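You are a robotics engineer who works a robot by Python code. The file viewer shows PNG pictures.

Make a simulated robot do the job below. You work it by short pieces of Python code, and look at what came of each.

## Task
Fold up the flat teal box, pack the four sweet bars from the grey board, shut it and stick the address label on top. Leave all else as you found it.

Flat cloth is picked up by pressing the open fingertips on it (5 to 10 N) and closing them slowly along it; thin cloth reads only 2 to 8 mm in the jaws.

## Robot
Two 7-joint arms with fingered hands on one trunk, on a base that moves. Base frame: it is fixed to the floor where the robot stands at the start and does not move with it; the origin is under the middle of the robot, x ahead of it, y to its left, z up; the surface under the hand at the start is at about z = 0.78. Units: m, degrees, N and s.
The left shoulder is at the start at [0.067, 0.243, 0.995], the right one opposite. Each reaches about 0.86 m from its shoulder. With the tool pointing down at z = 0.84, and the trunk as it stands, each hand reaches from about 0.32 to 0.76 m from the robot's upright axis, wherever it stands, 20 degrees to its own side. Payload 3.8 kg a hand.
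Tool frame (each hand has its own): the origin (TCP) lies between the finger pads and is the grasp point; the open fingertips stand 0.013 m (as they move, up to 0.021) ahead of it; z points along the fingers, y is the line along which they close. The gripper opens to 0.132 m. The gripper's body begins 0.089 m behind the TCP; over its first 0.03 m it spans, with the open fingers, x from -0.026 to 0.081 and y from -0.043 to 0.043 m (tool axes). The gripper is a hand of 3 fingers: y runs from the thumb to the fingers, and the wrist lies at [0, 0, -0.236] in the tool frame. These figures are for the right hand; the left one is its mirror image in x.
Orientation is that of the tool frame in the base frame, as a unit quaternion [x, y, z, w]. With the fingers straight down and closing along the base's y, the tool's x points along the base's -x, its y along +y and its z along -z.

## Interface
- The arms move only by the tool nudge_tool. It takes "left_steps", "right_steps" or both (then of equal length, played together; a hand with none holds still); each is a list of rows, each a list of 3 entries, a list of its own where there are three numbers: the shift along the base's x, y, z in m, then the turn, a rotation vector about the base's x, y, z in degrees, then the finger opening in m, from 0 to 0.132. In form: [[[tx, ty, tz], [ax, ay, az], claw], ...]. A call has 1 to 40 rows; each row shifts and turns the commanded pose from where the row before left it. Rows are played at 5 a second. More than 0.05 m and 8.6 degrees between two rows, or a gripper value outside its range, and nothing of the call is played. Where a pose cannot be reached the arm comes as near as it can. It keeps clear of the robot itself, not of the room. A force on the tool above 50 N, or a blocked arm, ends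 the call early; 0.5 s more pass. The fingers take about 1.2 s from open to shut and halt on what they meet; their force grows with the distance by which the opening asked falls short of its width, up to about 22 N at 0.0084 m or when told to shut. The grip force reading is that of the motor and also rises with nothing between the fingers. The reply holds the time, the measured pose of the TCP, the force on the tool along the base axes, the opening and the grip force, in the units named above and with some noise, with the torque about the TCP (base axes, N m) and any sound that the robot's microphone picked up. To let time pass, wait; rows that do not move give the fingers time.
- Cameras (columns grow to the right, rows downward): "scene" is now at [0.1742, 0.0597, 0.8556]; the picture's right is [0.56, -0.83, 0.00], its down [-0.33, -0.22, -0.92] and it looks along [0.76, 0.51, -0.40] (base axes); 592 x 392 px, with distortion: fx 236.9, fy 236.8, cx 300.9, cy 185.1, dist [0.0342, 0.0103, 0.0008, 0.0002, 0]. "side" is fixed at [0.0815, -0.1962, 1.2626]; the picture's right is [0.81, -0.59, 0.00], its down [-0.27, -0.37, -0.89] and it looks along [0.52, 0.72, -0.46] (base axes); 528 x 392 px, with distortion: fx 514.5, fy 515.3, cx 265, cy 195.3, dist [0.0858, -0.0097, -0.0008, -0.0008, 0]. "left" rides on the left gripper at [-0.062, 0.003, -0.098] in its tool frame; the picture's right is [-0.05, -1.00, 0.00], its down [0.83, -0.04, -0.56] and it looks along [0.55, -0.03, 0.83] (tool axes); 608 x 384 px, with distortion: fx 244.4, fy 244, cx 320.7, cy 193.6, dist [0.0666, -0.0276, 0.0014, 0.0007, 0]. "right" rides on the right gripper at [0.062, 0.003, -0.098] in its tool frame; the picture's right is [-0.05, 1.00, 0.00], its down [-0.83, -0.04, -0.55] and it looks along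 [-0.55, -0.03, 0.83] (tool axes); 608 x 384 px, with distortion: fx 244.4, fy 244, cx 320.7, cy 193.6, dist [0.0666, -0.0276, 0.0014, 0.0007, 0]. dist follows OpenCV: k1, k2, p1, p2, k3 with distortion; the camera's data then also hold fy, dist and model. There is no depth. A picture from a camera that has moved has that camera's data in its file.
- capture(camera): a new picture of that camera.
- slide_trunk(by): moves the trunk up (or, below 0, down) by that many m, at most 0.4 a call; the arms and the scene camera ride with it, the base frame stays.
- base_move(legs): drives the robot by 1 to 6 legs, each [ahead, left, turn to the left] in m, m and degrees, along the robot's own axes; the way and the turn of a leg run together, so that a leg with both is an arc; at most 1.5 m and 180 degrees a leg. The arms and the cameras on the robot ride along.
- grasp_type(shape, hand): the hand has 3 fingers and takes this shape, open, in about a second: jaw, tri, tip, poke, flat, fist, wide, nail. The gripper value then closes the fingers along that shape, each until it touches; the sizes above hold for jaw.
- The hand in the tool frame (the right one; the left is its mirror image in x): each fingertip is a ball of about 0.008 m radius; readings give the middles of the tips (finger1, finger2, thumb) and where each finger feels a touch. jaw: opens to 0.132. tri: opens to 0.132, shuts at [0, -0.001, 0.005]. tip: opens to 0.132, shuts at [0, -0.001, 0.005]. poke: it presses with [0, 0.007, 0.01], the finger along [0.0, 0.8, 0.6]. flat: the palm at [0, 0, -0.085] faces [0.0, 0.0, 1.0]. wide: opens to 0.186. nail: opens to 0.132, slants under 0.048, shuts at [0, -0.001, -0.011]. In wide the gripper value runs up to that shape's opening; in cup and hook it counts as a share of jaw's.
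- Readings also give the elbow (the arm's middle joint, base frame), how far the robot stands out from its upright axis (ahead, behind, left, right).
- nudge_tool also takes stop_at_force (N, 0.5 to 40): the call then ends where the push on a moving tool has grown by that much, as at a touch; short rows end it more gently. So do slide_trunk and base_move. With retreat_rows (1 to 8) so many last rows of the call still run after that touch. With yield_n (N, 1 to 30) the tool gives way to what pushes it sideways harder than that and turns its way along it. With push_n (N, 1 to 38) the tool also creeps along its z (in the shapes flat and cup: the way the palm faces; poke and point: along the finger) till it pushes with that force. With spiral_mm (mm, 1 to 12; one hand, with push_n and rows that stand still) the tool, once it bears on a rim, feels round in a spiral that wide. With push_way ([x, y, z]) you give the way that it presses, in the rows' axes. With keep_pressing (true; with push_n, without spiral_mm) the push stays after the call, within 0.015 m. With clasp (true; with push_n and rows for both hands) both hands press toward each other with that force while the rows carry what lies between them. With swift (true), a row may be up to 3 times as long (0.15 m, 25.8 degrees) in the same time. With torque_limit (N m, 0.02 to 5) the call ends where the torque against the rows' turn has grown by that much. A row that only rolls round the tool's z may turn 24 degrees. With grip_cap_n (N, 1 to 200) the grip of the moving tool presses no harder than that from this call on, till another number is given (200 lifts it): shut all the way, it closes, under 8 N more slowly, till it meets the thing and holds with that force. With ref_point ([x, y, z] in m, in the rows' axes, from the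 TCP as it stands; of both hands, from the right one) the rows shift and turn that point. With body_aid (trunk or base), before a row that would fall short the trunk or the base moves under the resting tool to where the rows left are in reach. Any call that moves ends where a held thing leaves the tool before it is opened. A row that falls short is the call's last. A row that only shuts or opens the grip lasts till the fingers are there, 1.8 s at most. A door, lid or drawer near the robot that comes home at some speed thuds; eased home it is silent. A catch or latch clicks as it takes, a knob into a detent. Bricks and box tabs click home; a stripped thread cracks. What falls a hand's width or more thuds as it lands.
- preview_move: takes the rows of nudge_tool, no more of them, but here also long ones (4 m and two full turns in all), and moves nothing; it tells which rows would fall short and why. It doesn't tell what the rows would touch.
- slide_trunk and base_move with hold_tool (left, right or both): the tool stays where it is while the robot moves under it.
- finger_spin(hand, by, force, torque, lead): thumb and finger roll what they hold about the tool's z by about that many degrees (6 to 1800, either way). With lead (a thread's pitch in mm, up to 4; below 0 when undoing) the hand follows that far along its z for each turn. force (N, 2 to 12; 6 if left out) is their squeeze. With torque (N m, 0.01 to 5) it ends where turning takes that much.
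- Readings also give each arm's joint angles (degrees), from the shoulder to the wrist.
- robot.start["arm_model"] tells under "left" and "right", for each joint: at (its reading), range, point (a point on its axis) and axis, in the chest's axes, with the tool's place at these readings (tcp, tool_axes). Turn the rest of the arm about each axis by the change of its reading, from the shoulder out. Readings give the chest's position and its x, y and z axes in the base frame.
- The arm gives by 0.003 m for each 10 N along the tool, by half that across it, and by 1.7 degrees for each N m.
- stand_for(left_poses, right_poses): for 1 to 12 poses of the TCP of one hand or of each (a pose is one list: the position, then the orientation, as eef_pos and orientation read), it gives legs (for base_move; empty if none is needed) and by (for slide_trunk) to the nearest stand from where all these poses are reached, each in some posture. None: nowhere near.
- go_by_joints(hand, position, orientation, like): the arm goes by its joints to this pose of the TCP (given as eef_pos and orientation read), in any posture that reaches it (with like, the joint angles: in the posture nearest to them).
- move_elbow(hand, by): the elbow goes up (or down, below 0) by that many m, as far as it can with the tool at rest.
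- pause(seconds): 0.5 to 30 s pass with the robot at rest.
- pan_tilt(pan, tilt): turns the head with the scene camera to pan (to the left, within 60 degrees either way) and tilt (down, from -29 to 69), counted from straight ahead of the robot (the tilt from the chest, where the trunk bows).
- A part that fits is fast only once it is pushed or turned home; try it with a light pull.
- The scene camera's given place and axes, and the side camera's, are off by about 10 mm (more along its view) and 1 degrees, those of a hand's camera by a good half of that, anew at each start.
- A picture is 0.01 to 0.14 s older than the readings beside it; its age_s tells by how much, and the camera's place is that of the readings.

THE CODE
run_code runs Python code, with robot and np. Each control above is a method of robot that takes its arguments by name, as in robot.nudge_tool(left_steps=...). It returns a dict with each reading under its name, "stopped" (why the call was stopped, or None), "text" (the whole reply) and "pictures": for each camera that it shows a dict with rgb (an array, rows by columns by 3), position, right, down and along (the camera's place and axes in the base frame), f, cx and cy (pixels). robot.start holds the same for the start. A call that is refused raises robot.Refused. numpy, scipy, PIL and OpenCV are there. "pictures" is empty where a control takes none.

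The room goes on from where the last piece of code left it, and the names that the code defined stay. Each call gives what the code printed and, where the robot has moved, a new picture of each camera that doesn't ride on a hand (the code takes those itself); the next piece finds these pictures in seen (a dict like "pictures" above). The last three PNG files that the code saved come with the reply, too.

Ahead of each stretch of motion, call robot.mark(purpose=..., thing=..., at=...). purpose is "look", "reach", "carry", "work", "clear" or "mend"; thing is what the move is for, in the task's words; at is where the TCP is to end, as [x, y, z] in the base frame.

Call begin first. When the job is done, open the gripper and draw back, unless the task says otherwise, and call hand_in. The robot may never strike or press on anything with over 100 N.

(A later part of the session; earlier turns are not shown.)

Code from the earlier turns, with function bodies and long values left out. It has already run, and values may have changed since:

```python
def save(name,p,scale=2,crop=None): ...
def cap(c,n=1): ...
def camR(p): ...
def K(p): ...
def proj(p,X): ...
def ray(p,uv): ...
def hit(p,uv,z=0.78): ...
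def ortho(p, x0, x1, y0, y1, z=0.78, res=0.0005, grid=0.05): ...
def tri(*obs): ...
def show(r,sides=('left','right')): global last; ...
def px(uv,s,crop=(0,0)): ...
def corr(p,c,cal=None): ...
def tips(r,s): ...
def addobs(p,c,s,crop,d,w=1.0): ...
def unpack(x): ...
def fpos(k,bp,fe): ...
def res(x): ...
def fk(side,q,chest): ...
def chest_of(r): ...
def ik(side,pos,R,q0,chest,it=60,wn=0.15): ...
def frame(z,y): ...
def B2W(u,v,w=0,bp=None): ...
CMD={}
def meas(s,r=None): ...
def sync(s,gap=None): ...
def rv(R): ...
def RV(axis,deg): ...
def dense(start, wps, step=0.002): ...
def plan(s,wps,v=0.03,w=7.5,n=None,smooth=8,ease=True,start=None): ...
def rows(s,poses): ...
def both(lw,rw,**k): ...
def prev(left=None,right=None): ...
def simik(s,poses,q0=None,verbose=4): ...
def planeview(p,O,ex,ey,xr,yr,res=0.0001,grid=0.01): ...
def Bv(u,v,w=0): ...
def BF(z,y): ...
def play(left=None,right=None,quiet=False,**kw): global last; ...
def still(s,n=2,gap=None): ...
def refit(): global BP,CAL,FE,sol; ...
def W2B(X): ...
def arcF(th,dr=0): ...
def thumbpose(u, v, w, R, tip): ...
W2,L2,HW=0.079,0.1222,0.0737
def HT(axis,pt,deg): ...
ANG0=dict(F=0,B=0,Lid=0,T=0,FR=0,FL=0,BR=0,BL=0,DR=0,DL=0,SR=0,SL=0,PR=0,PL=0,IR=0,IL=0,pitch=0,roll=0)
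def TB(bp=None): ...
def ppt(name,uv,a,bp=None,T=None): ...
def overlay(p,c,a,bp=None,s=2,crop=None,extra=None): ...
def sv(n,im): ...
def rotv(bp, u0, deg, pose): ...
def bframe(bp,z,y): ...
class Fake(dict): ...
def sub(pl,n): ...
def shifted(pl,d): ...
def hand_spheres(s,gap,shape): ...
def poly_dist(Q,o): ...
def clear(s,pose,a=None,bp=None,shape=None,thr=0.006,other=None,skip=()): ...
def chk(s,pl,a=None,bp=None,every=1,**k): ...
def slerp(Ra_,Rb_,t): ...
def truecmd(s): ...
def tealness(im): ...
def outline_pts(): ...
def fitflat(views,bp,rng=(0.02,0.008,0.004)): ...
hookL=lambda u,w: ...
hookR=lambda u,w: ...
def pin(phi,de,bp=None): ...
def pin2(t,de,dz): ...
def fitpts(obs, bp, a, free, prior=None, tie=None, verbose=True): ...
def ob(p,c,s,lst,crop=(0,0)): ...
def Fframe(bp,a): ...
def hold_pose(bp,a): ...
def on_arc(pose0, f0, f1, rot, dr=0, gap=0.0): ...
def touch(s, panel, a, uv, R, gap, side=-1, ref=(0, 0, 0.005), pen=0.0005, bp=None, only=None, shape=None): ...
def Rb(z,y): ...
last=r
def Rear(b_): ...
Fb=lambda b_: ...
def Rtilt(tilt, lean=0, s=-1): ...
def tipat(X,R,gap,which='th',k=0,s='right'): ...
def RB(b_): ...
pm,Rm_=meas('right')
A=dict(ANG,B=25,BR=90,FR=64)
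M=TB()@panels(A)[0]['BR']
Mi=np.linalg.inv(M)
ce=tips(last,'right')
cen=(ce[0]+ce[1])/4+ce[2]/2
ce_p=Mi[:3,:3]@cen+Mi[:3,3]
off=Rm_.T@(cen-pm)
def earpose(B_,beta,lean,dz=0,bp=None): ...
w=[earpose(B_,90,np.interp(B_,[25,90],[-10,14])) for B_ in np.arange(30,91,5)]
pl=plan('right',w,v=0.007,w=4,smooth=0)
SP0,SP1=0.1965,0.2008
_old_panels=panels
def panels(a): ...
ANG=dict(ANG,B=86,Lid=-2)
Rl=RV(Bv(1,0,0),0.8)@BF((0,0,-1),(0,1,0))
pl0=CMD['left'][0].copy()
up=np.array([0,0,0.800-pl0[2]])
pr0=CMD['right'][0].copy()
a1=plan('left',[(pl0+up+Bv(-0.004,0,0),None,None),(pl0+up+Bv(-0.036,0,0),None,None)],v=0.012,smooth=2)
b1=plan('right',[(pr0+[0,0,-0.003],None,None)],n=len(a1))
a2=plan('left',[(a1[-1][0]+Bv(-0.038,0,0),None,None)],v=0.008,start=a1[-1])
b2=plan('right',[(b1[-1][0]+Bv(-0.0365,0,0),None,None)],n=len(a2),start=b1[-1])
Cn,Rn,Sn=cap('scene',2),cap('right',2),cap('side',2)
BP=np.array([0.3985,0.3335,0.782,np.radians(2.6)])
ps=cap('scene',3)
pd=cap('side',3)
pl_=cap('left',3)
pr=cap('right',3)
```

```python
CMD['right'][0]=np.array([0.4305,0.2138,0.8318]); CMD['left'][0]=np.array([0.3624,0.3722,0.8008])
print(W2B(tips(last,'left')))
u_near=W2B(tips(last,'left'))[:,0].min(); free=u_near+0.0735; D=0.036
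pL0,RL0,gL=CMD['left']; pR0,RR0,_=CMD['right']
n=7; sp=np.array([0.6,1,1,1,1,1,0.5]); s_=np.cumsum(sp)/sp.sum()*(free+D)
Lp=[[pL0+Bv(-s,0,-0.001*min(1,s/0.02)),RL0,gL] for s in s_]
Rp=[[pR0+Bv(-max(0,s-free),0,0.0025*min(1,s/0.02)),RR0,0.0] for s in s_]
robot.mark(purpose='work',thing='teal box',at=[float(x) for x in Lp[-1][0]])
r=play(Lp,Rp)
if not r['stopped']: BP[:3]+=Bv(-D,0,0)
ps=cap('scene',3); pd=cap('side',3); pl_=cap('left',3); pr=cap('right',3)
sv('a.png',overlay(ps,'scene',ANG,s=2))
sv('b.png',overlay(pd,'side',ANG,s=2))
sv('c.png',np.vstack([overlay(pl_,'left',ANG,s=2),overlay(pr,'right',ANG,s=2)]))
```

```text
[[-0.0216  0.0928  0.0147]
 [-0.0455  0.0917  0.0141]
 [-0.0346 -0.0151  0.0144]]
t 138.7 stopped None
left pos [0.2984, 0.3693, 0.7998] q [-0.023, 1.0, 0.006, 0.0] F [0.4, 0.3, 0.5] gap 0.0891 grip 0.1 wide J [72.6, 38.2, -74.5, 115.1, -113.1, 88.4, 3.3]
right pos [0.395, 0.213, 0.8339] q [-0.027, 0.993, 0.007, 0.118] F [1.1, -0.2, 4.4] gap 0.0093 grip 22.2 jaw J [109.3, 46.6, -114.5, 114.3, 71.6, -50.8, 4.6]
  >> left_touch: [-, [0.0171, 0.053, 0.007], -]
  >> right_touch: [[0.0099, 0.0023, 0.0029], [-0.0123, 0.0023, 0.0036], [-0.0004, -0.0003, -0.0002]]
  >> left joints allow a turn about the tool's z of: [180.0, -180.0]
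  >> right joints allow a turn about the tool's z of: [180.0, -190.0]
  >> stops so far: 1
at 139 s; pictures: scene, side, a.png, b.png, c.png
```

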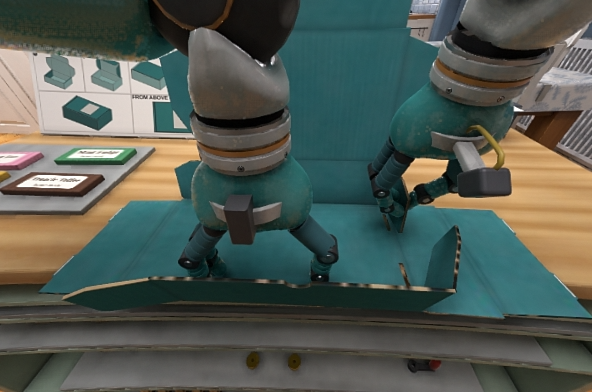

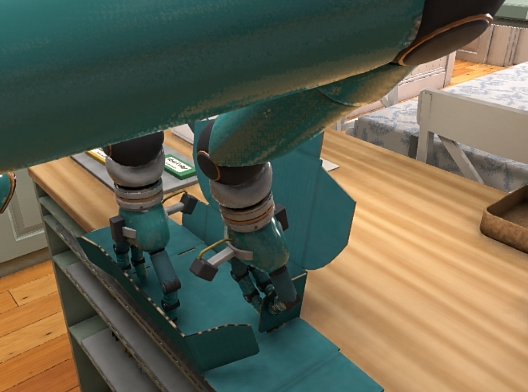

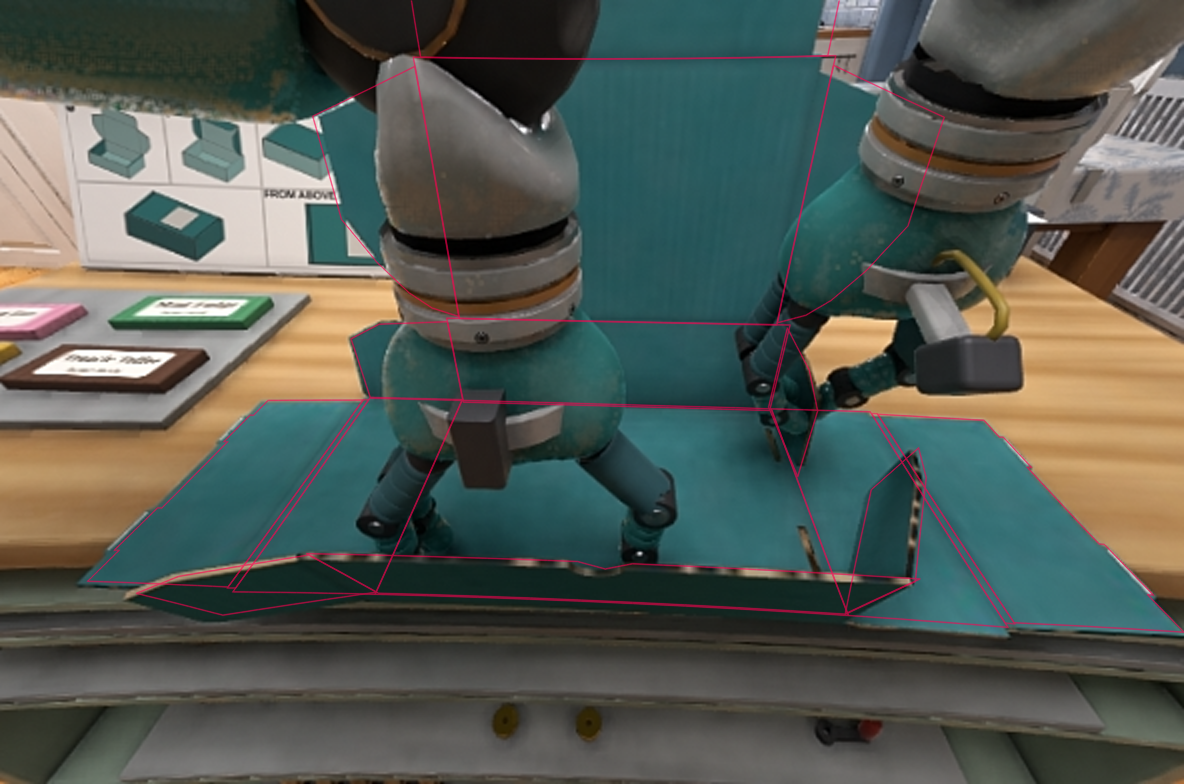

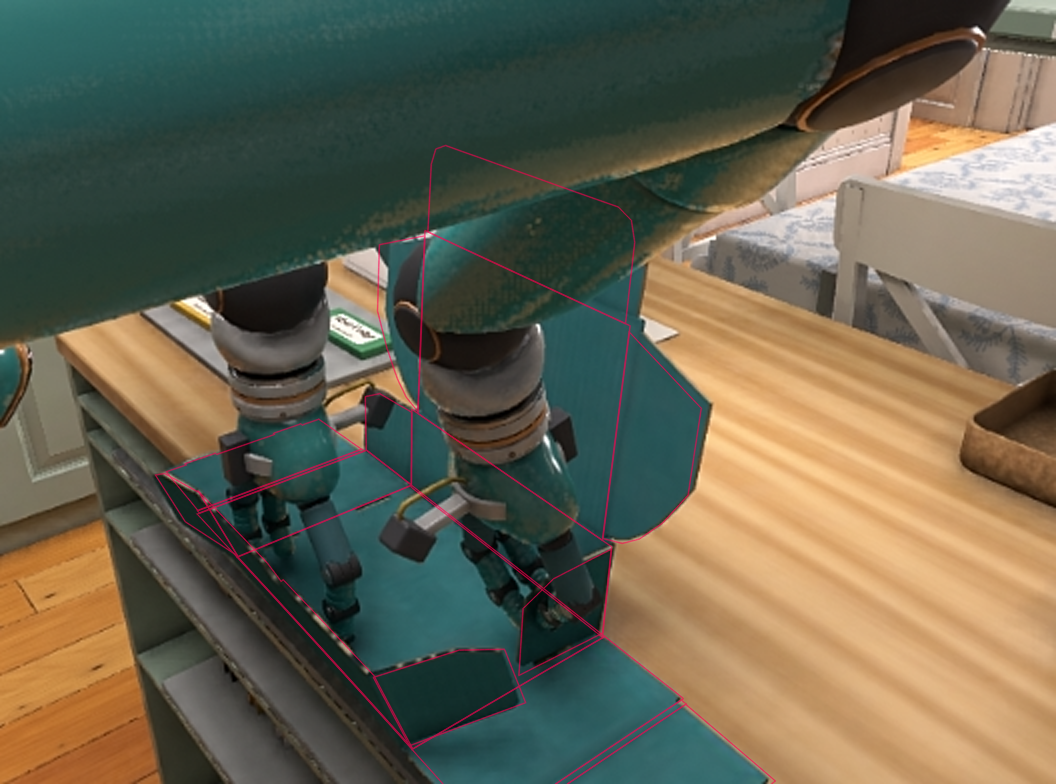

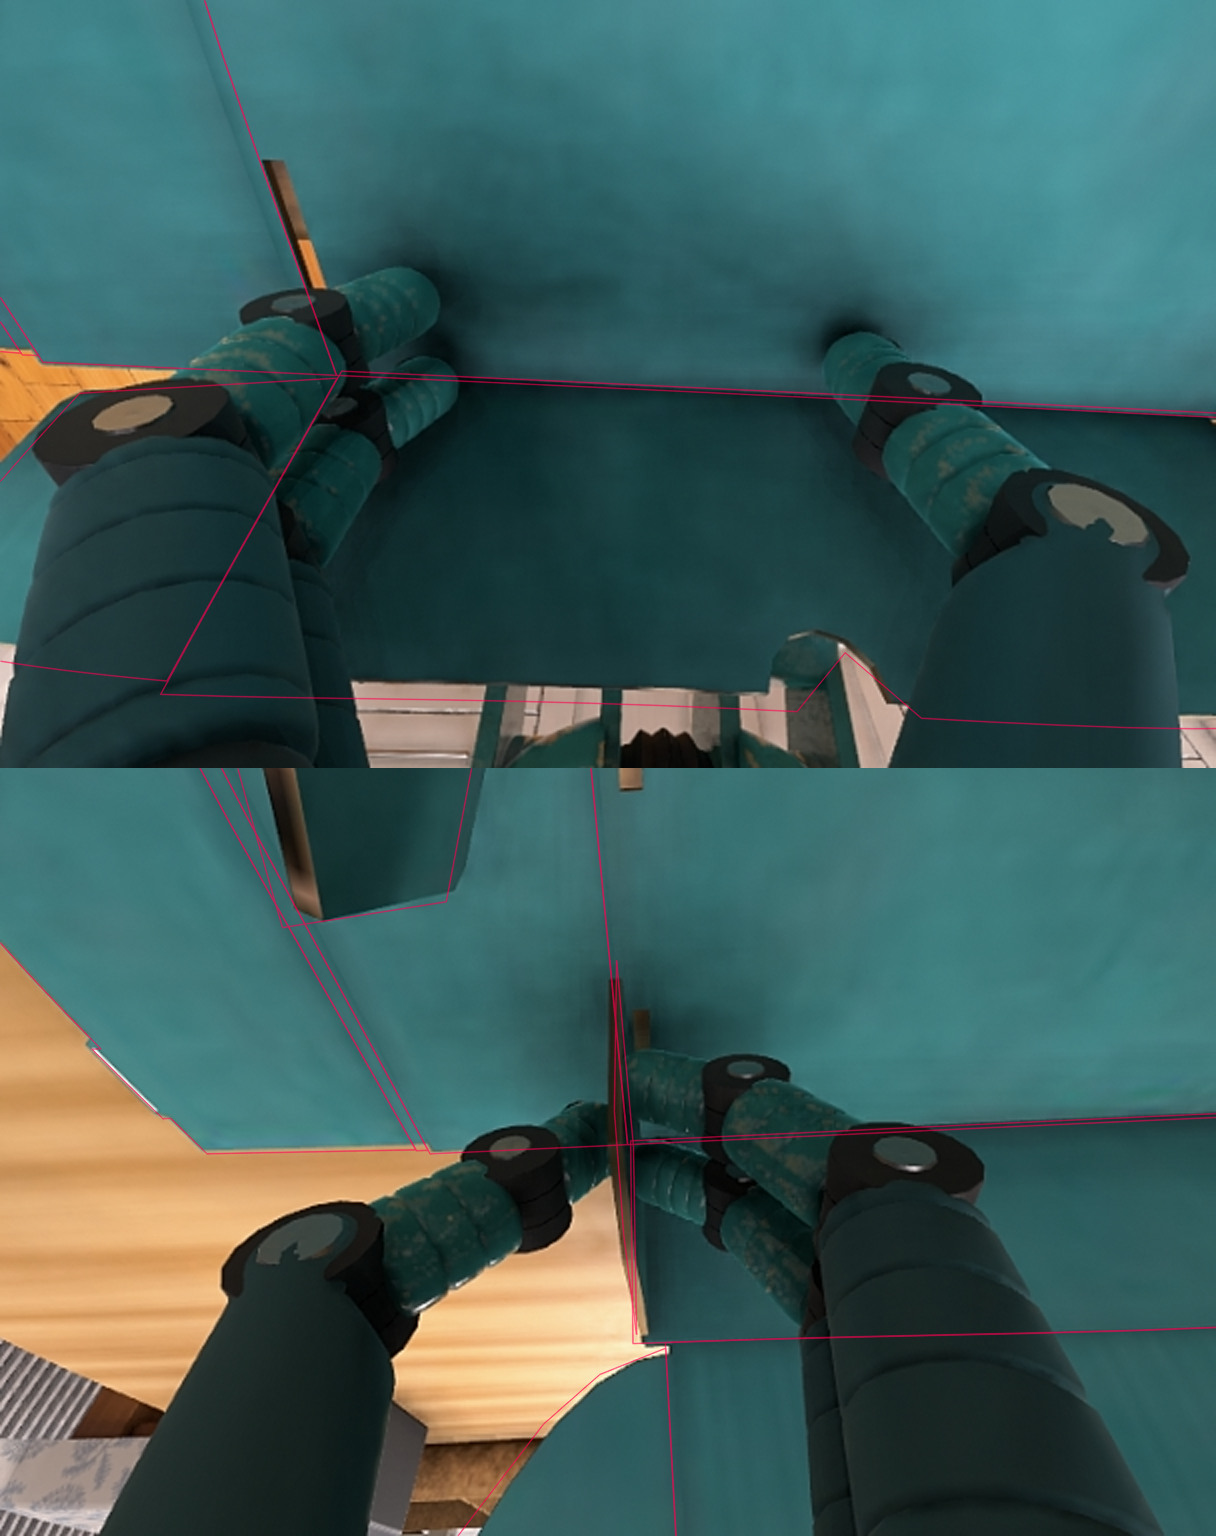

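```python
obs=ob(ps,'scene',2,[('IL',(-.0735,.2744),(78,583)),('IL',(.0735,.2744),(266,401)),('IR',(.0735,-.2744),(989,420)),('SR',(-W2,-.1965),(1008,636))])
obs+=ob(pd,'side',2,[('IR',(.0735,-.2744),(774,781)),('DR',(.2782,-.1762),(711,404))])
print(ce_p,off)
for B_ in (82,84,86): print(B_,earpose(B_,90,14)[0],CMD['right'][0], np.degrees(rv(earpose(B_,90,14)[1]@CMD['right'][1].T)))
save('a.png',ps,4,(20,150,316,340)); save('b.png',ps,4,(296,150,592,340))
```

```text
[ 0.1238 -0.1769  0.0005] [0.     0.0007 0.0006]
82 [0.3978 0.2118 0.8338] [0.3945 0.2122 0.8343] [-0.426  -0.3286 -0.4569]
84 [0.396  0.2118 0.8321] [0.3945 0.2122 0.8343] [-0.426  -0.3286 -0.4569]
86 [0.3943 0.2117 0.8302] [0.3945 0.2122 0.8343] [-0.426  -0.3286 -0.4569]
at 139 s; pictures: a.png, b.png
```

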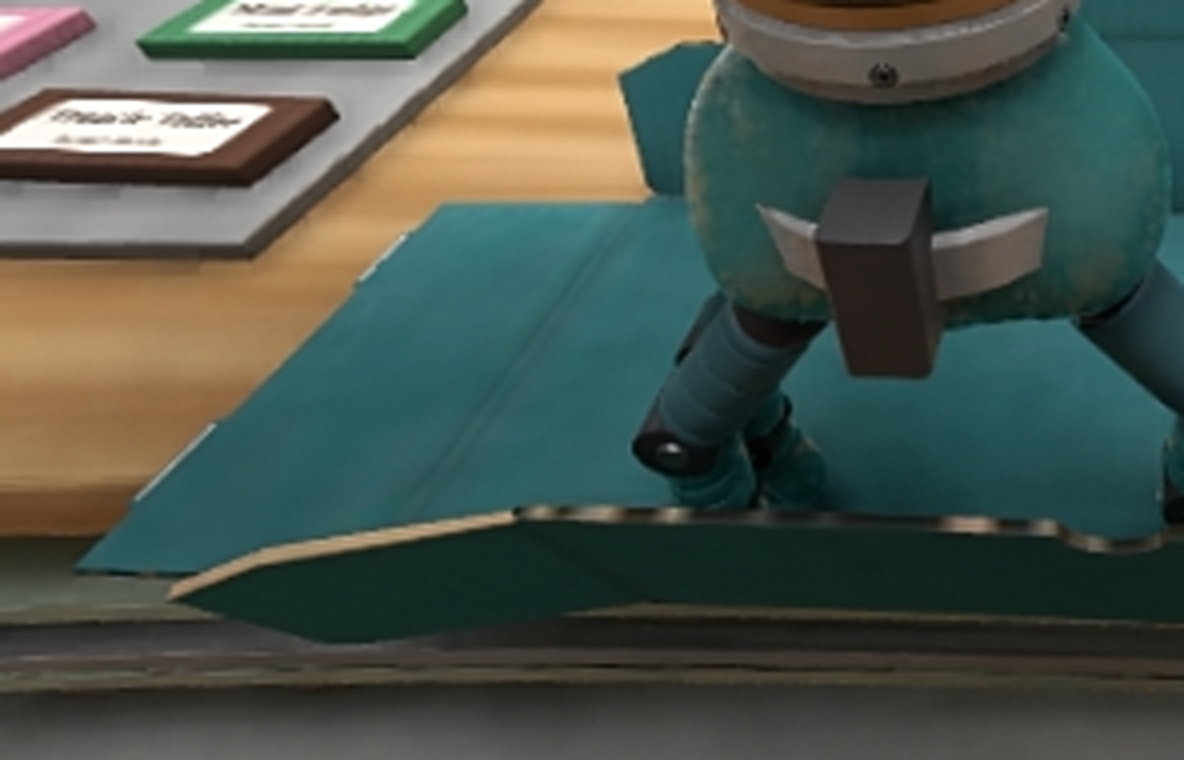

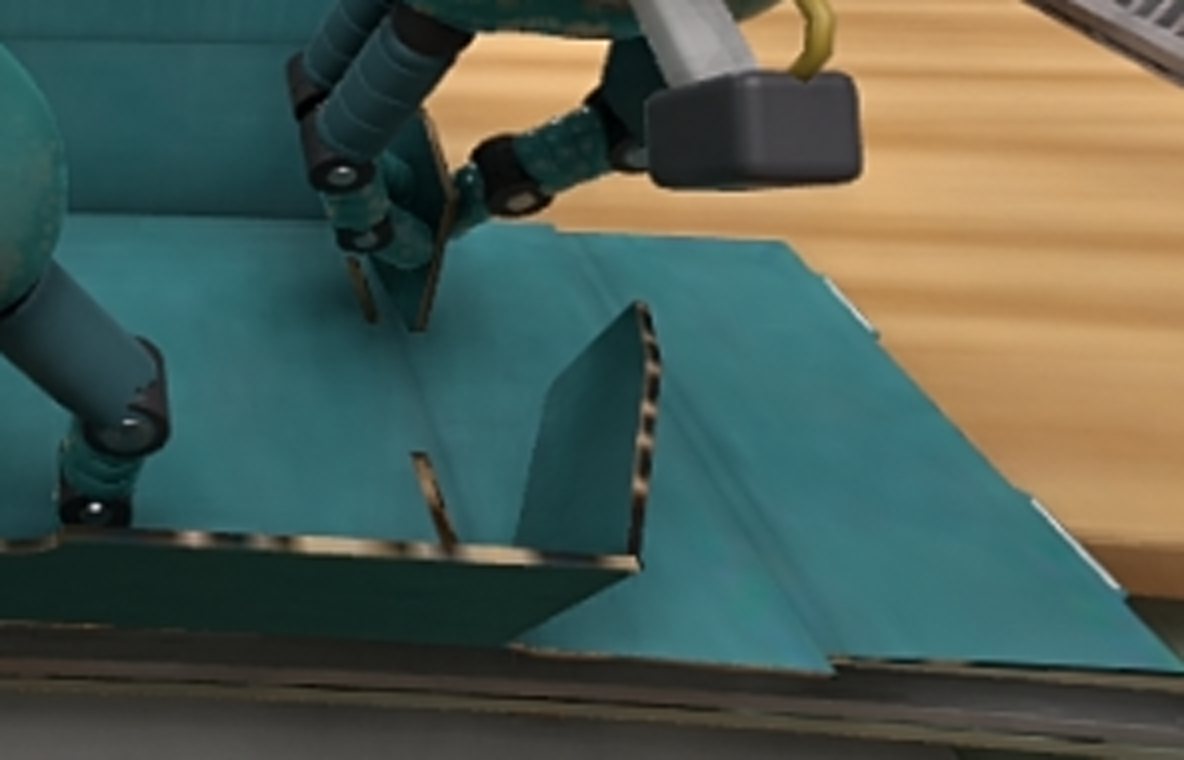

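```python
obs=ob(ps,'scene',4,[('IL',(-.0735,.2744),(76,570)),('IL',(.0735,.2744),(440,205)),('FL',(-.1347,.1953),(171,592)),('F',(-.1527,.121),(516,512))],(20,150))
obs+=ob(ps,'scene',4,[('IR',(.0735,-.2744),(785,241)),('SR',(-W2,-.1965),(835,671)),('SR',(W2,-.1965),(553,227)),('F',(-.1527,-.121),(637,563)),('FR',(-.1347,-.1953),(640,301))],(296,150))
obs+=ob(pd,'side',2,[('IR',(.0735,-.2744),(774,781)),('DR',(.2782,-.1762),(711,404))])
BP,ANG=fitpts(obs,BP,dict(ANG,B=84),['x','y','yaw','F','FL','FR','Lid'])
def Rl(tau,lean): return Rtilt(tau,lean,s=1)
def earpath(ear,bs,r,hw,Rf,a,only=None):
    out=[]
    f=1 if ear[0]=='B' else -1; s=1 if ear[1]=='L' else -1
    for b in bs:
        aa=dict(a); aa[ear]=b
        out.append(touch('left' if s>0 else 'right',ear,aa,(f*(W2+hw(b)),s*(0.121+r(b))),Rf(b),0.0,side=-1,ref=(0,0,0.005),pen=0.0003,only=only))
    return out
aP=dict(ANG,B=92,BR=100)
bsB=[0,15,30,45,60,75,90,105,122]
RfB=lambda b: Rl(np.interp(b,[0,60,122],[42,42,36]),np.interp(b,[0,45,90,122],[-13,-10,8,24]))
wB=earpath('BL',bsB,lambda b:0.052,lambda b:0.019,RfB,aP)
for b,w_ in zip(bsB,wB): print(b,W2B(w_[0]).round(4),clear('left',w_,dict(aP,BL=b),thr=0.008))
bsF=[-9,10,25,45,60,75,90,105,122]
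RfF=lambda b: Rl(np.interp(b,[-9,60,122],[46,44,38]),np.interp(b,[-9,45,90,122],[24,18,6,-10]))
aF=dict(aP,BL=64)
wF=earpath('FL',bsF,lambda b:0.052,lambda b:0.018,RfF,aF)
for b,w_ in zip(bsF,wF): print(b,W2B(w_[0]).round(4),clear('left',w_,dict(aF,FL=b),thr=0.008))
```

```text
bp [0.3595 0.334  0.782  0.0438] yaw 2.51 {'F': 74.3, 'B': 84.0, 'Lid': -5.5, 'FR': 64.7, 'FL': -9.0, 'BR': 90.0}
 resid [0.5 1.5 0.1 0.4 1.4 1.4 0.5 2.5 0.  2.9 0.2]
0 [0.1012 0.1763 0.0224] ['table:f1tip0 4', 'BL:f2tip0 -0']
15 [0.0845 0.1796 0.0218] ['table:f1tip0 4', 'BL:f2tip0 -1', 'SL:f2tip0 7']
30 [0.0678 0.1779 0.0212] ['table:f1tip0 4', 'BL:f2tip0 -0', 'SL:f1tip0 2', 'PL:f1tip 7']
45 [0.0518 0.1707 0.0207] ['table:f1tip0 3', 'BL:f2tip0 -0', 'SL:f1tip0 1']
60 [0.0408 0.1629 0.0204] ['table:f1tip0 4', 'BL:thtip0 -1', 'SL:f1tip0 2']
75 [0.032  0.1527 0.0202] ['table:f2tip0 4', 'BL:thtip0 -1', 'SL:f2tip0 2']
90 [0.0258 0.1402 0.02  ] ['table:f2tip0 3', 'BL:thtip0 -0', 'SL:f2tip0 1']
105 [0.0231 0.1256 0.0199] ['table:f2tip0 2', 'bot:f2tip0 2', 'BL:thtip0 -1', 'DL:cam 7', 'SL:f2tip0 -0']
122 [0.0252 0.1083 0.0199] ['table:f2tip0 1', 'bot:f2tip0 -1', 'BL:thtip0 -1', 'DL:cam 8', 'SL:f2tip 2']
-9 [-0.1188  0.1717  0.0101] ['FL:f1mid0 -1']
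10 [-0.0954  0.1792  0.0167] ['FL:f1tip0 -1', 'SL:f1tip0 4']
25 [-0.0792  0.1791  0.0213] ['FL:f1tip0 -1', 'SL:f2tip0 3']
45 [-0.0588  0.1708  0.0271] ['FL:thtip0 -1', 'SL:f2tip0 6']
60 [-0.0484  0.163   0.03  ] ['FL:thtip0 -1']
75 [-0.04    0.1528  0.0325] ['FL:thtip0 -1']
90 [-0.0342  0.1398  0.0341] ['FL:thtip0 -1']
105 [-0.0317  0.1252  0.0348] ['FL:thtip0 -1']
122 [-0.0336  0.1084  0.0341] ['FL:thtip0 -0']
at 139 s; pictures: none, as the robot has not moved
```

```python
obs+=ob(pr,'right',2,[('SR',(W2,-.1965),(431,1153-768)),('IR',(.0735,-.2744),(204,1155-768))])
obs+=ob(pl_,'left',2,[('SL',(-W2,.1965),(40,363))])
BP,ANG=fitpts(obs,BP,dict(ANG,B=83),['x','y','yaw','F','FL','FR','Lid'])
aP=dict(ANG,B=92,BR=100)
wB=earpath('BL',bsB,lambda b:0.053,lambda b:0.025,RfB,aP)
RfF=lambda b: Rl(np.interp(b,[-9,60,122],[46,44,38]),np.interp(b,[-9,45,90,122],[28,18,6,-8]))
aF=dict(aP,BL=64)
wF=earpath('FL',bsF,lambda b:0.053,lambda b:np.interp(b,[0,30,60],[0.026,0.023,0.018]),RfF,aF)
for b,w_ in zip(bsB,wB): print(b,W2B(w_[0]).round(4),clear('left',w_,dict(aP,BL=b),thr=0.006))
for b,w_ in zip(bsF,wF): print(b,W2B(w_[0]).round(4),clear('left',w_,dict(aF,FL=b),thr=0.006))
go1=[(B2W(-0.045,0.085,0.032),Rl(14,0),0.05),(B2W(0.0,0.18,0.042),Rl(34,-3),0.0),(B2W(0.06,0.228,0.038),Rl(42,-10),0.0),(B2W(0.105,0.225,0.033),RfB(0),0.0),(B2W(0.114,0.195,0.03),RfB(0),0.0),(B2W(0.110,0.178,0.029),RfB(0),0.0)]
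rw=[earpose(87,96,18),earpose(92,100,22,dz=-0.002)]
Lp,Rp=both(go1,rw)
print(len(Lp)); chk('left',Lp,aP,thr=0.007)
o=simik('left',Lp,verbose=4); o2=simik('right',Rp,verbose=6)
go2=wB+[(B2W(0.022,0.15,0.03),Rl(42,14),0),(B2W(0.005,0.195,0.034),Rl(44,18),0),(B2W(-0.06,0.228,0.034),Rl(46,24),0),(B2W(-0.115,0.228,0.028),RfF(-9),0),(B2W(-0.138,0.2,0.022),RfF(-9),0),(B2W(-0.132,0.175,0.019),RfF(-9),0)]+wF+[(B2W(-0.03,0.15,0.036),Rl(44,4),0),(B2W(-0.025,0.19,0.04),Rl(48,10),0)]
Lp2=plan('left',go2,start=Lp[-1],v=0.02,smooth=5); print(len(Lp2))
o=simik('left',Lp2,q0=o[-1][0],verbose=4)
```

```text
bp [0.36   0.3337 0.782  0.0439] yaw 2.52 {'F': 73.9, 'B': 83.0, 'Lid': -3.4, 'FR': 64.9, 'FL': -9.2, 'BR': 90.0}
 resid [0.6 1.9 0.7 0.7 1.2 1.8 0.4 2.8 0.4 2.4 0.2 2.5 3.8 2.7]
0 [0.1009 0.1773 0.0284] ['BL:f2tip0 -0']
15 [0.084  0.1806 0.0278] ['BL:f2tip0 -1']
30 [0.0671 0.1787 0.0272] ['BL:f2tip0 -0']
45 [0.0509 0.1714 0.0267] ['BL:f2tip0 -0']
60 [0.0398 0.1634 0.0263] ['BL:thtip0 -1']
75 [0.0308 0.1529 0.0261] ['BL:thtip0 -1']
90 [0.0246 0.1402 0.026 ] ['BL:thtip0 -0']
105 [0.0219 0.1253 0.0259] ['BL:thtip0 -1', 'DL:cam 4', 'SL:f2tip0 6']
122 [0.0241 0.1077 0.0259] ['bot:f2tip0 5', 'BL:thtip0 -1']
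-9 [-0.121   0.1728  0.0175] ['FL:f1mid0 -1']
10 [-0.0979  0.1803  0.0232] ['FL:f1tip0 -0']
25 [-0.0805  0.18    0.0267] ['FL:f1tip0 -1']
45 [-0.0589  0.1715  0.0298] ['FL:thtip0 -1']
60 [-0.048   0.164   0.0304] ['FL:thtip0 -0']
75 [-0.0393  0.1531  0.033 ] ['FL:thtip0 -1']
90 [-0.0335  0.1398  0.0347] ['FL:thtip0 -1']
105 [-0.031   0.125   0.0354] ['FL:thtip0 -1']
122 [-0.0331  0.1079  0.0347] ['FL:thtip0 -0']
13
  l 0 ['bot:f2tip0 6', 'F:f2tip0 5']
l 0 [0.302 0.381 0.803] [  71.   43.  -73.  117. -113.   85.    1.] 0.0 0.0 elb [0.27 0.69 1.06] wr [0.3  0.39 1.04]
l 4 [0.336 0.476 0.82 ] [ 57.  70. -62. 117. -92.  57. -34.] 0.0 0.0 elb [0.17 0.82 1.1 ] wr [0.34 0.58 1.03]
l 8 [0.406 0.56  0.82 ] [ 52.  68. -54.  84. -58.  67. -74.] 0.0 0.0 elb [0.16 0.82 1.08] wr [0.43 0.72 0.99]
l 12 [0.462 0.516 0.811] [ 61.  55. -58.  66. -59.  73. -73.] 0.0 0.0 elb [0.22 0.76 1.06] wr [0.49 0.68 0.98]
r 0 [0.394 0.213 0.834] [ 109.   47. -114.  115.   71.  -52.    6.] 0.0 0.0 elb [ 0.3  -0.02  1.25] wr [0.34 0.21 1.06]
r 6 [0.391 0.219 0.829] [ 105.   45. -110.  117.   63.  -59.   17.] 0.0 0.0 elb [ 0.3  -0.02  1.22] wr [0.32 0.22 1.05]
r 12 [0.387 0.223 0.822] [ 101.   43. -107.  118.   56.  -66.   26.] 0.0 0.0 elb [ 0.3  -0.02  1.2 ] wr [0.3  0.23 1.04]
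35
l 0 [0.452 0.516 0.81 ] [ 60.  56. -58.  70. -59.  71. -72.] 0.0 0.0 elb [0.21 0.76 1.06] wr [0.48 0.68 0.98]
l 4 [0.387 0.492 0.808] [ 51.  68. -58. 100. -70.  49. -64.] 0.0 0.0 elb [0.15 0.82 1.08] wr [0.38 0.65 0.99]
l 8 [0.378 0.457 0.809] [  50.   72.  -65.  118. -110.   30.  -38.] 0.0 0.0 elb [0.14 0.83 1.09] wr [0.31 0.6  0.98]
l 12 [0.353 0.53  0.816] [ 41.  83. -60. 114. -66.  25. -84.] 0.0 0.0 elb [0.09 0.86 1.12] wr [0.29 0.69 0.98]
l 16 [0.281 0.558 0.815] [  14.   90.  -44.  123.  -49.   16. -112.] 0.0 0.0 elb [0.02 0.88 1.14] wr [0.2  0.73 0.96]
l 20 [0.216 0.529 0.804] [   7.   92.  -49.  133.  -53.    2. -119.] 0.0 0.0 elb [0.   0.88 1.15] wr [0.13 0.7  0.95]
l 24 [0.271 0.509 0.808] [  59.   90.  -96.  129.  -38.    0. -117.] 0.0 0.0 elb [0.1  0.86 1.17] wr [0.2  0.67 0.96]
l 28 [0.323 0.461 0.817] [ 100.   71. -127.  118.  -27.   11.  -92.] 0.0 0.0 elb [0.22 0.78 1.23] wr [0.31 0.61 1.  ]
l 32 [0.324 0.495 0.819] [  84.   81. -111.  116.  -28.   17. -103.] 0.0 0.0 elb [0.17 0.83 1.2 ] wr [0.3  0.66 0.98]
l 34 [0.327 0.522 0.822] [  72.   86. -100.  115.  -24.   21. -115.] 0.0 0.0 elb [0.13 0.84 1.18] wr [0.29 0.7  0.98]
at 139 s; pictures: none, as the robot has not moved
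```

```python
robot.mark(purpose='reach',thing='teal box (back-left ear)',at=[float(x) for x in Lp[-1][0]])
r=play(Lp,Rp)
ANG.update(B=91,BR=100)
def look(a=None,cams=('scene','side','left','right')):
    global ps,pd,pl_,pr
    a=a or ANG
    ps=cap('scene',3); pd=cap('side',3); pl_=cap('left',3); pr=cap('right',3)
    sv('a.png',overlay(ps,'scene',a,s=2))
    sv('c.png',np.vstack([overlay(pl_,'left',a,s=2),overlay(pr,'right',a,s=2)]))
    if 'side' in cams: sv('b.png',overlay(pd,'side',a,s=2))
look()
```

```text
t 141.8 stopped None
left pos [0.4623, 0.5164, 0.8108] q [-0.06, 0.926, -0.361, -0.097] F [0.2, 0.3, -0.6] gap 0.0002 grip 22.2 wide J [59.5, 53.9, -53.6, 66.5, -61.9, 73.8, -72.8]
right pos [0.3868, 0.2231, 0.8229] q [0.062, 0.98, -0.01, 0.188] F [-0.2, 0.3, 6.5] gap 0.0093 grip 22.1 jaw J [107.7, 41.3, -114.3, 118.6, 57.4, -60.1, 30.3]
  >> right_touch: [[0.0114, 0.0027, 0.0023], [-0.0115, 0.0028, 0.003], [-0.0004, -0.0003, -0.0007]]
  >> left joints allow a turn about the tool's z of: [100.0, -280.0]
  >> right joints allow a turn about the tool's z of: [240.0, -230.0]
  >> stops so far: 1
at 142 s; pictures: scene, side, a.png, c.png, b.png
```

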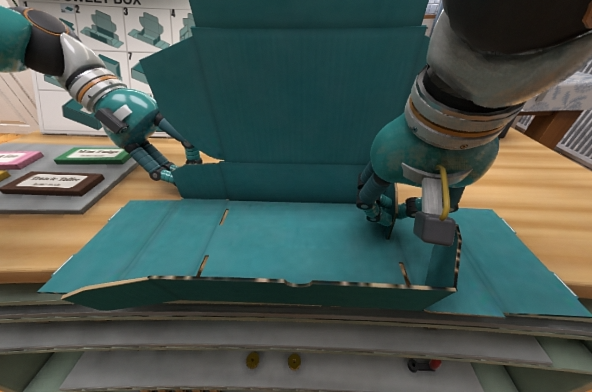

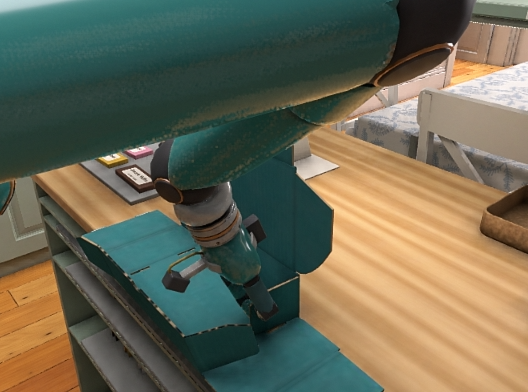

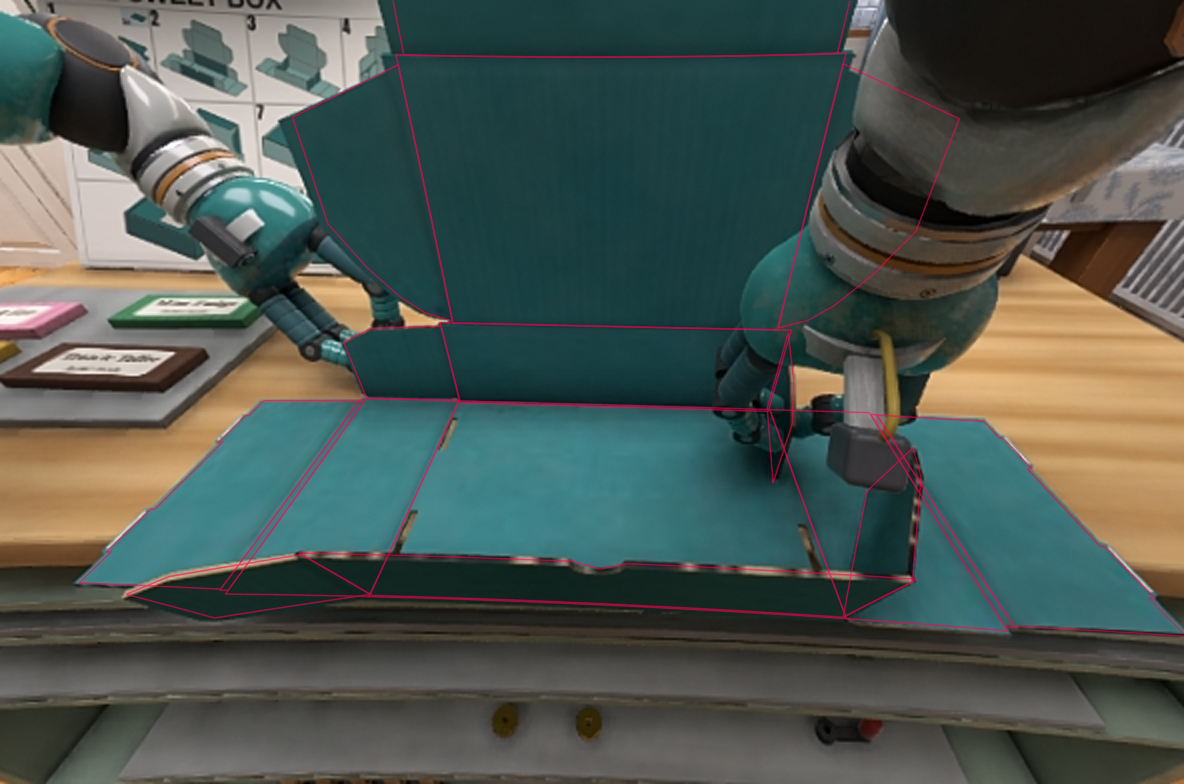

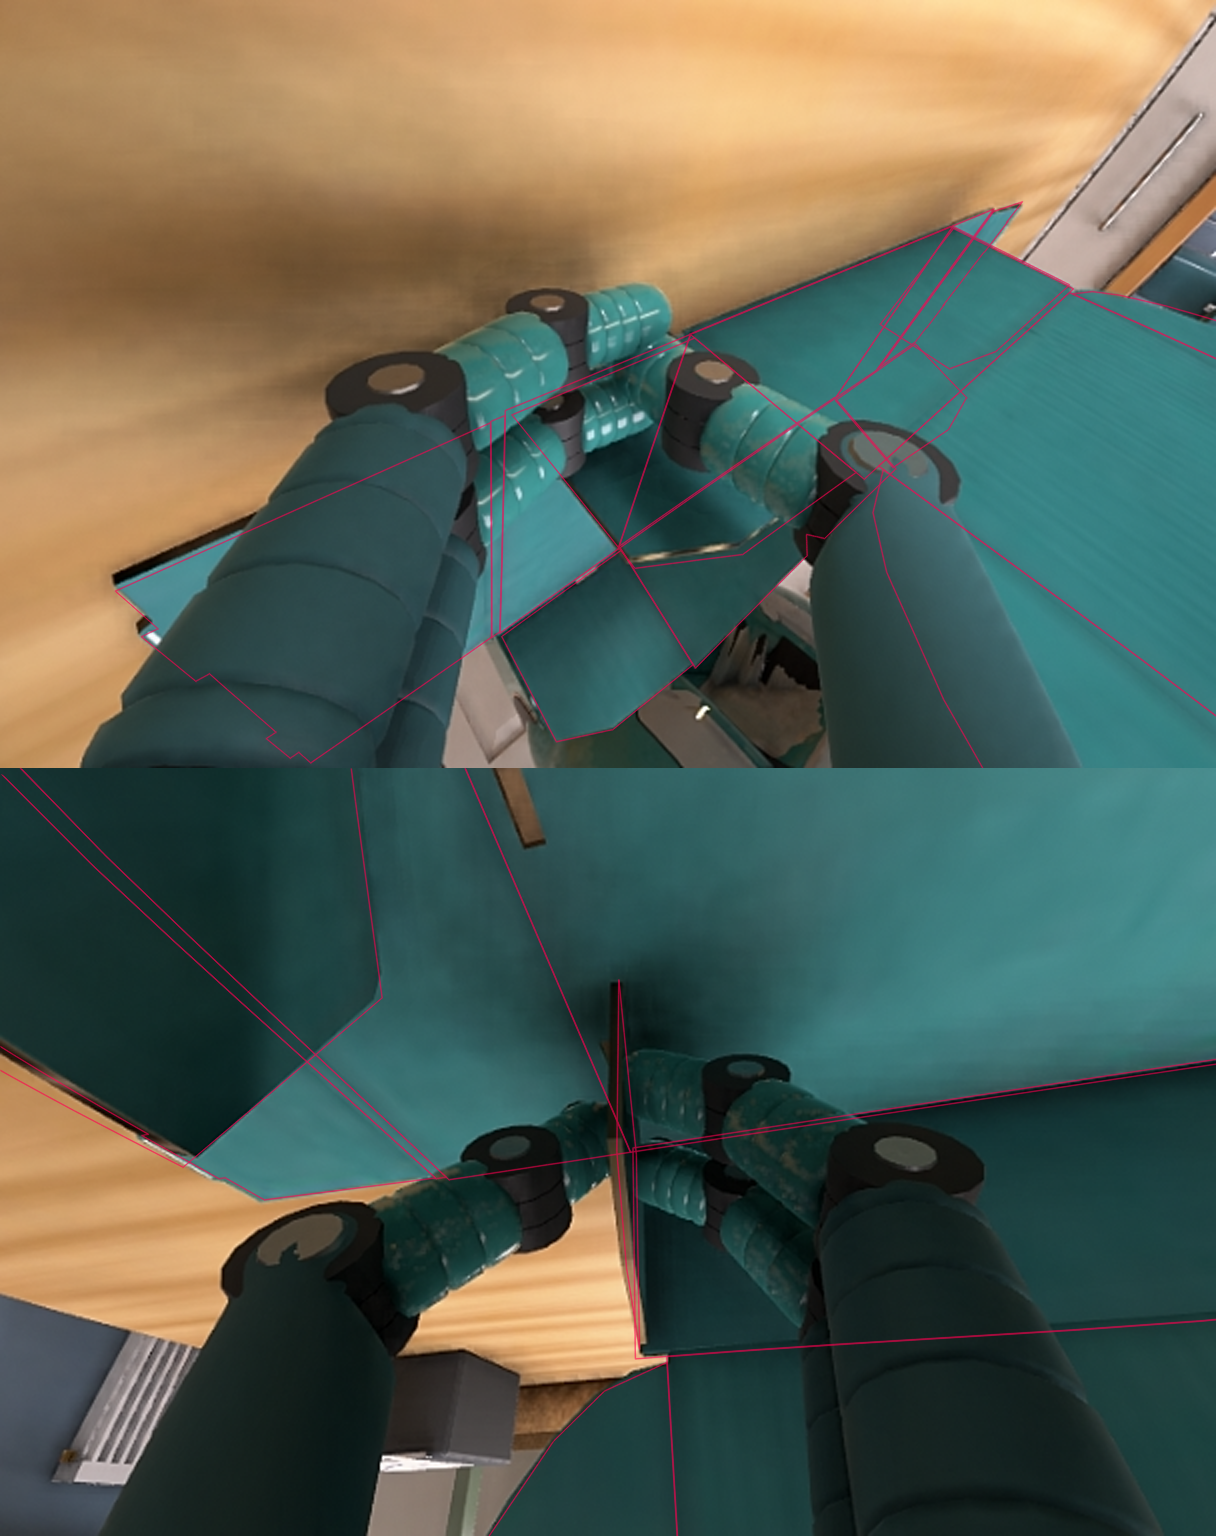

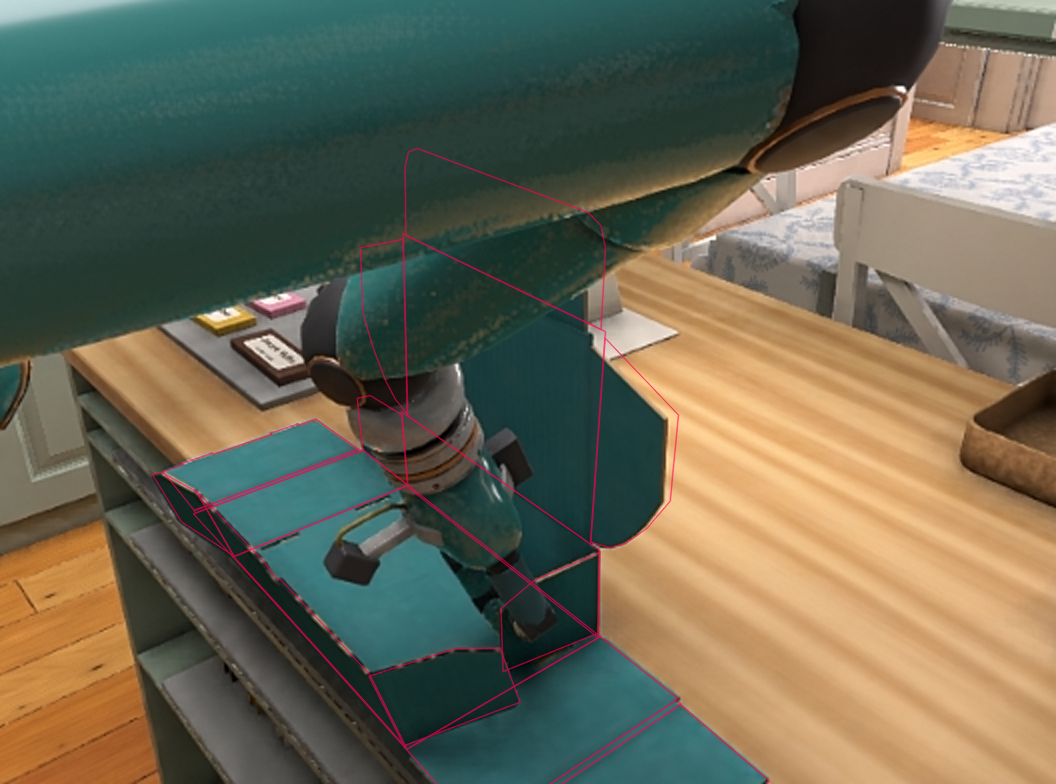

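```python
ANG.update(Lid=0,B=91.5); aP=dict(ANG)
RfB=lambda b: Rl(np.interp(b,[0,60,122],[42,43,40]),np.interp(b,[0,45,90,122],[-13,-9,11,26]))
wB=earpath('BL',bsB,lambda b:0.053,lambda b:0.026,RfB,aP)
for b,w_ in zip(bsB,wB): print(b,W2B(w_[0]).round(4),clear('left',w_,dict(aP,BL=b),thr=0.006))
Lp=plan('left',wB,v=0.018,smooth=4); print(len(Lp))
pR=CMD['right']
Rp=[[pR[0]+[0,0,-0.0008],pR[1],0.0],[pR[0]+[0,0,-0.0015],pR[1],0.0]]
prev(Lp,Rp)
robot.mark(purpose='work',thing='teal box (back-left ear)',at=[float(x) for x in Lp[-1][0]])
r=play(Lp,Rp)
ANG.update(BL=122); look()
```

```text
0 [0.1011 0.1773 0.0292] ['BL:f2tip0 -0']
15 [0.0842 0.1806 0.0287] ['BL:f2tip0 -1']
30 [0.0672 0.1788 0.0283] ['BL:f2tip0 -0']
45 [0.051  0.1714 0.0279] ['BL:f2tip0 -0']
60 [0.0398 0.1635 0.0276] ['BL:thtip0 -1']
75 [0.0309 0.1531 0.0274] ['BL:thtip0 -1']
90 [0.0246 0.1398 0.0273] ['BL:thtip0 -1']
105 [0.0221 0.125  0.0271] ['BL:thtip0 -1']
122 [0.0246 0.1076 0.0271] ['bot:f2tip0 5', 'BL:thtip0 -1']
10
PREVIEW: every row is in reach
left fingertips at the last pose, as now bent (base frame): [[0.392, 0.441, 0.81], [0.37, 0.44, 0.8], [0.379, 0.439, 0.809]]
right fingertips at the last pose, as now bent (base frame): [[0.378, 0.232, 0.812], [0.4, 0.229, 0.82], [0.386, 0.217, 0.819]]
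t 144.3 stopped None
left pos [0.3777, 0.4441, 0.8072] q [0.057, 0.916, -0.329, 0.221] F [-0.3, 6.1, -0.1] gap 0.0002 grip 5.1 wide J [40.2, 67.6, -55.2, 119.3, -119.1, 30.5, -38.7]
right pos [0.3876, 0.2225, 0.8213] q [0.067, 0.979, -0.013, 0.191] F [0.2, -3.3, 9.7] gap 0.0093 grip 21.7 jaw J [107.4, 41.0, -114.3, 118.3, 57.2, -60.7, 31.1]
  >> left_touch: [[-0.013, 0.0017, 0.011], -, -]
  >> right_touch: [[0.0113, 0.0046, 0.0034], [-0.0101, 0.001, 0.003], [-0.0007, -0.0003, 0.0005]]
  >> left joints allow a turn about the tool's z of: [190.0, -270.0]
  >> right joints allow a turn about the tool's z of: [240.0, -230.0]
  >> stops so far: 1
at 144 s; pictures: scene, side, a.png, c.png, b.png
```

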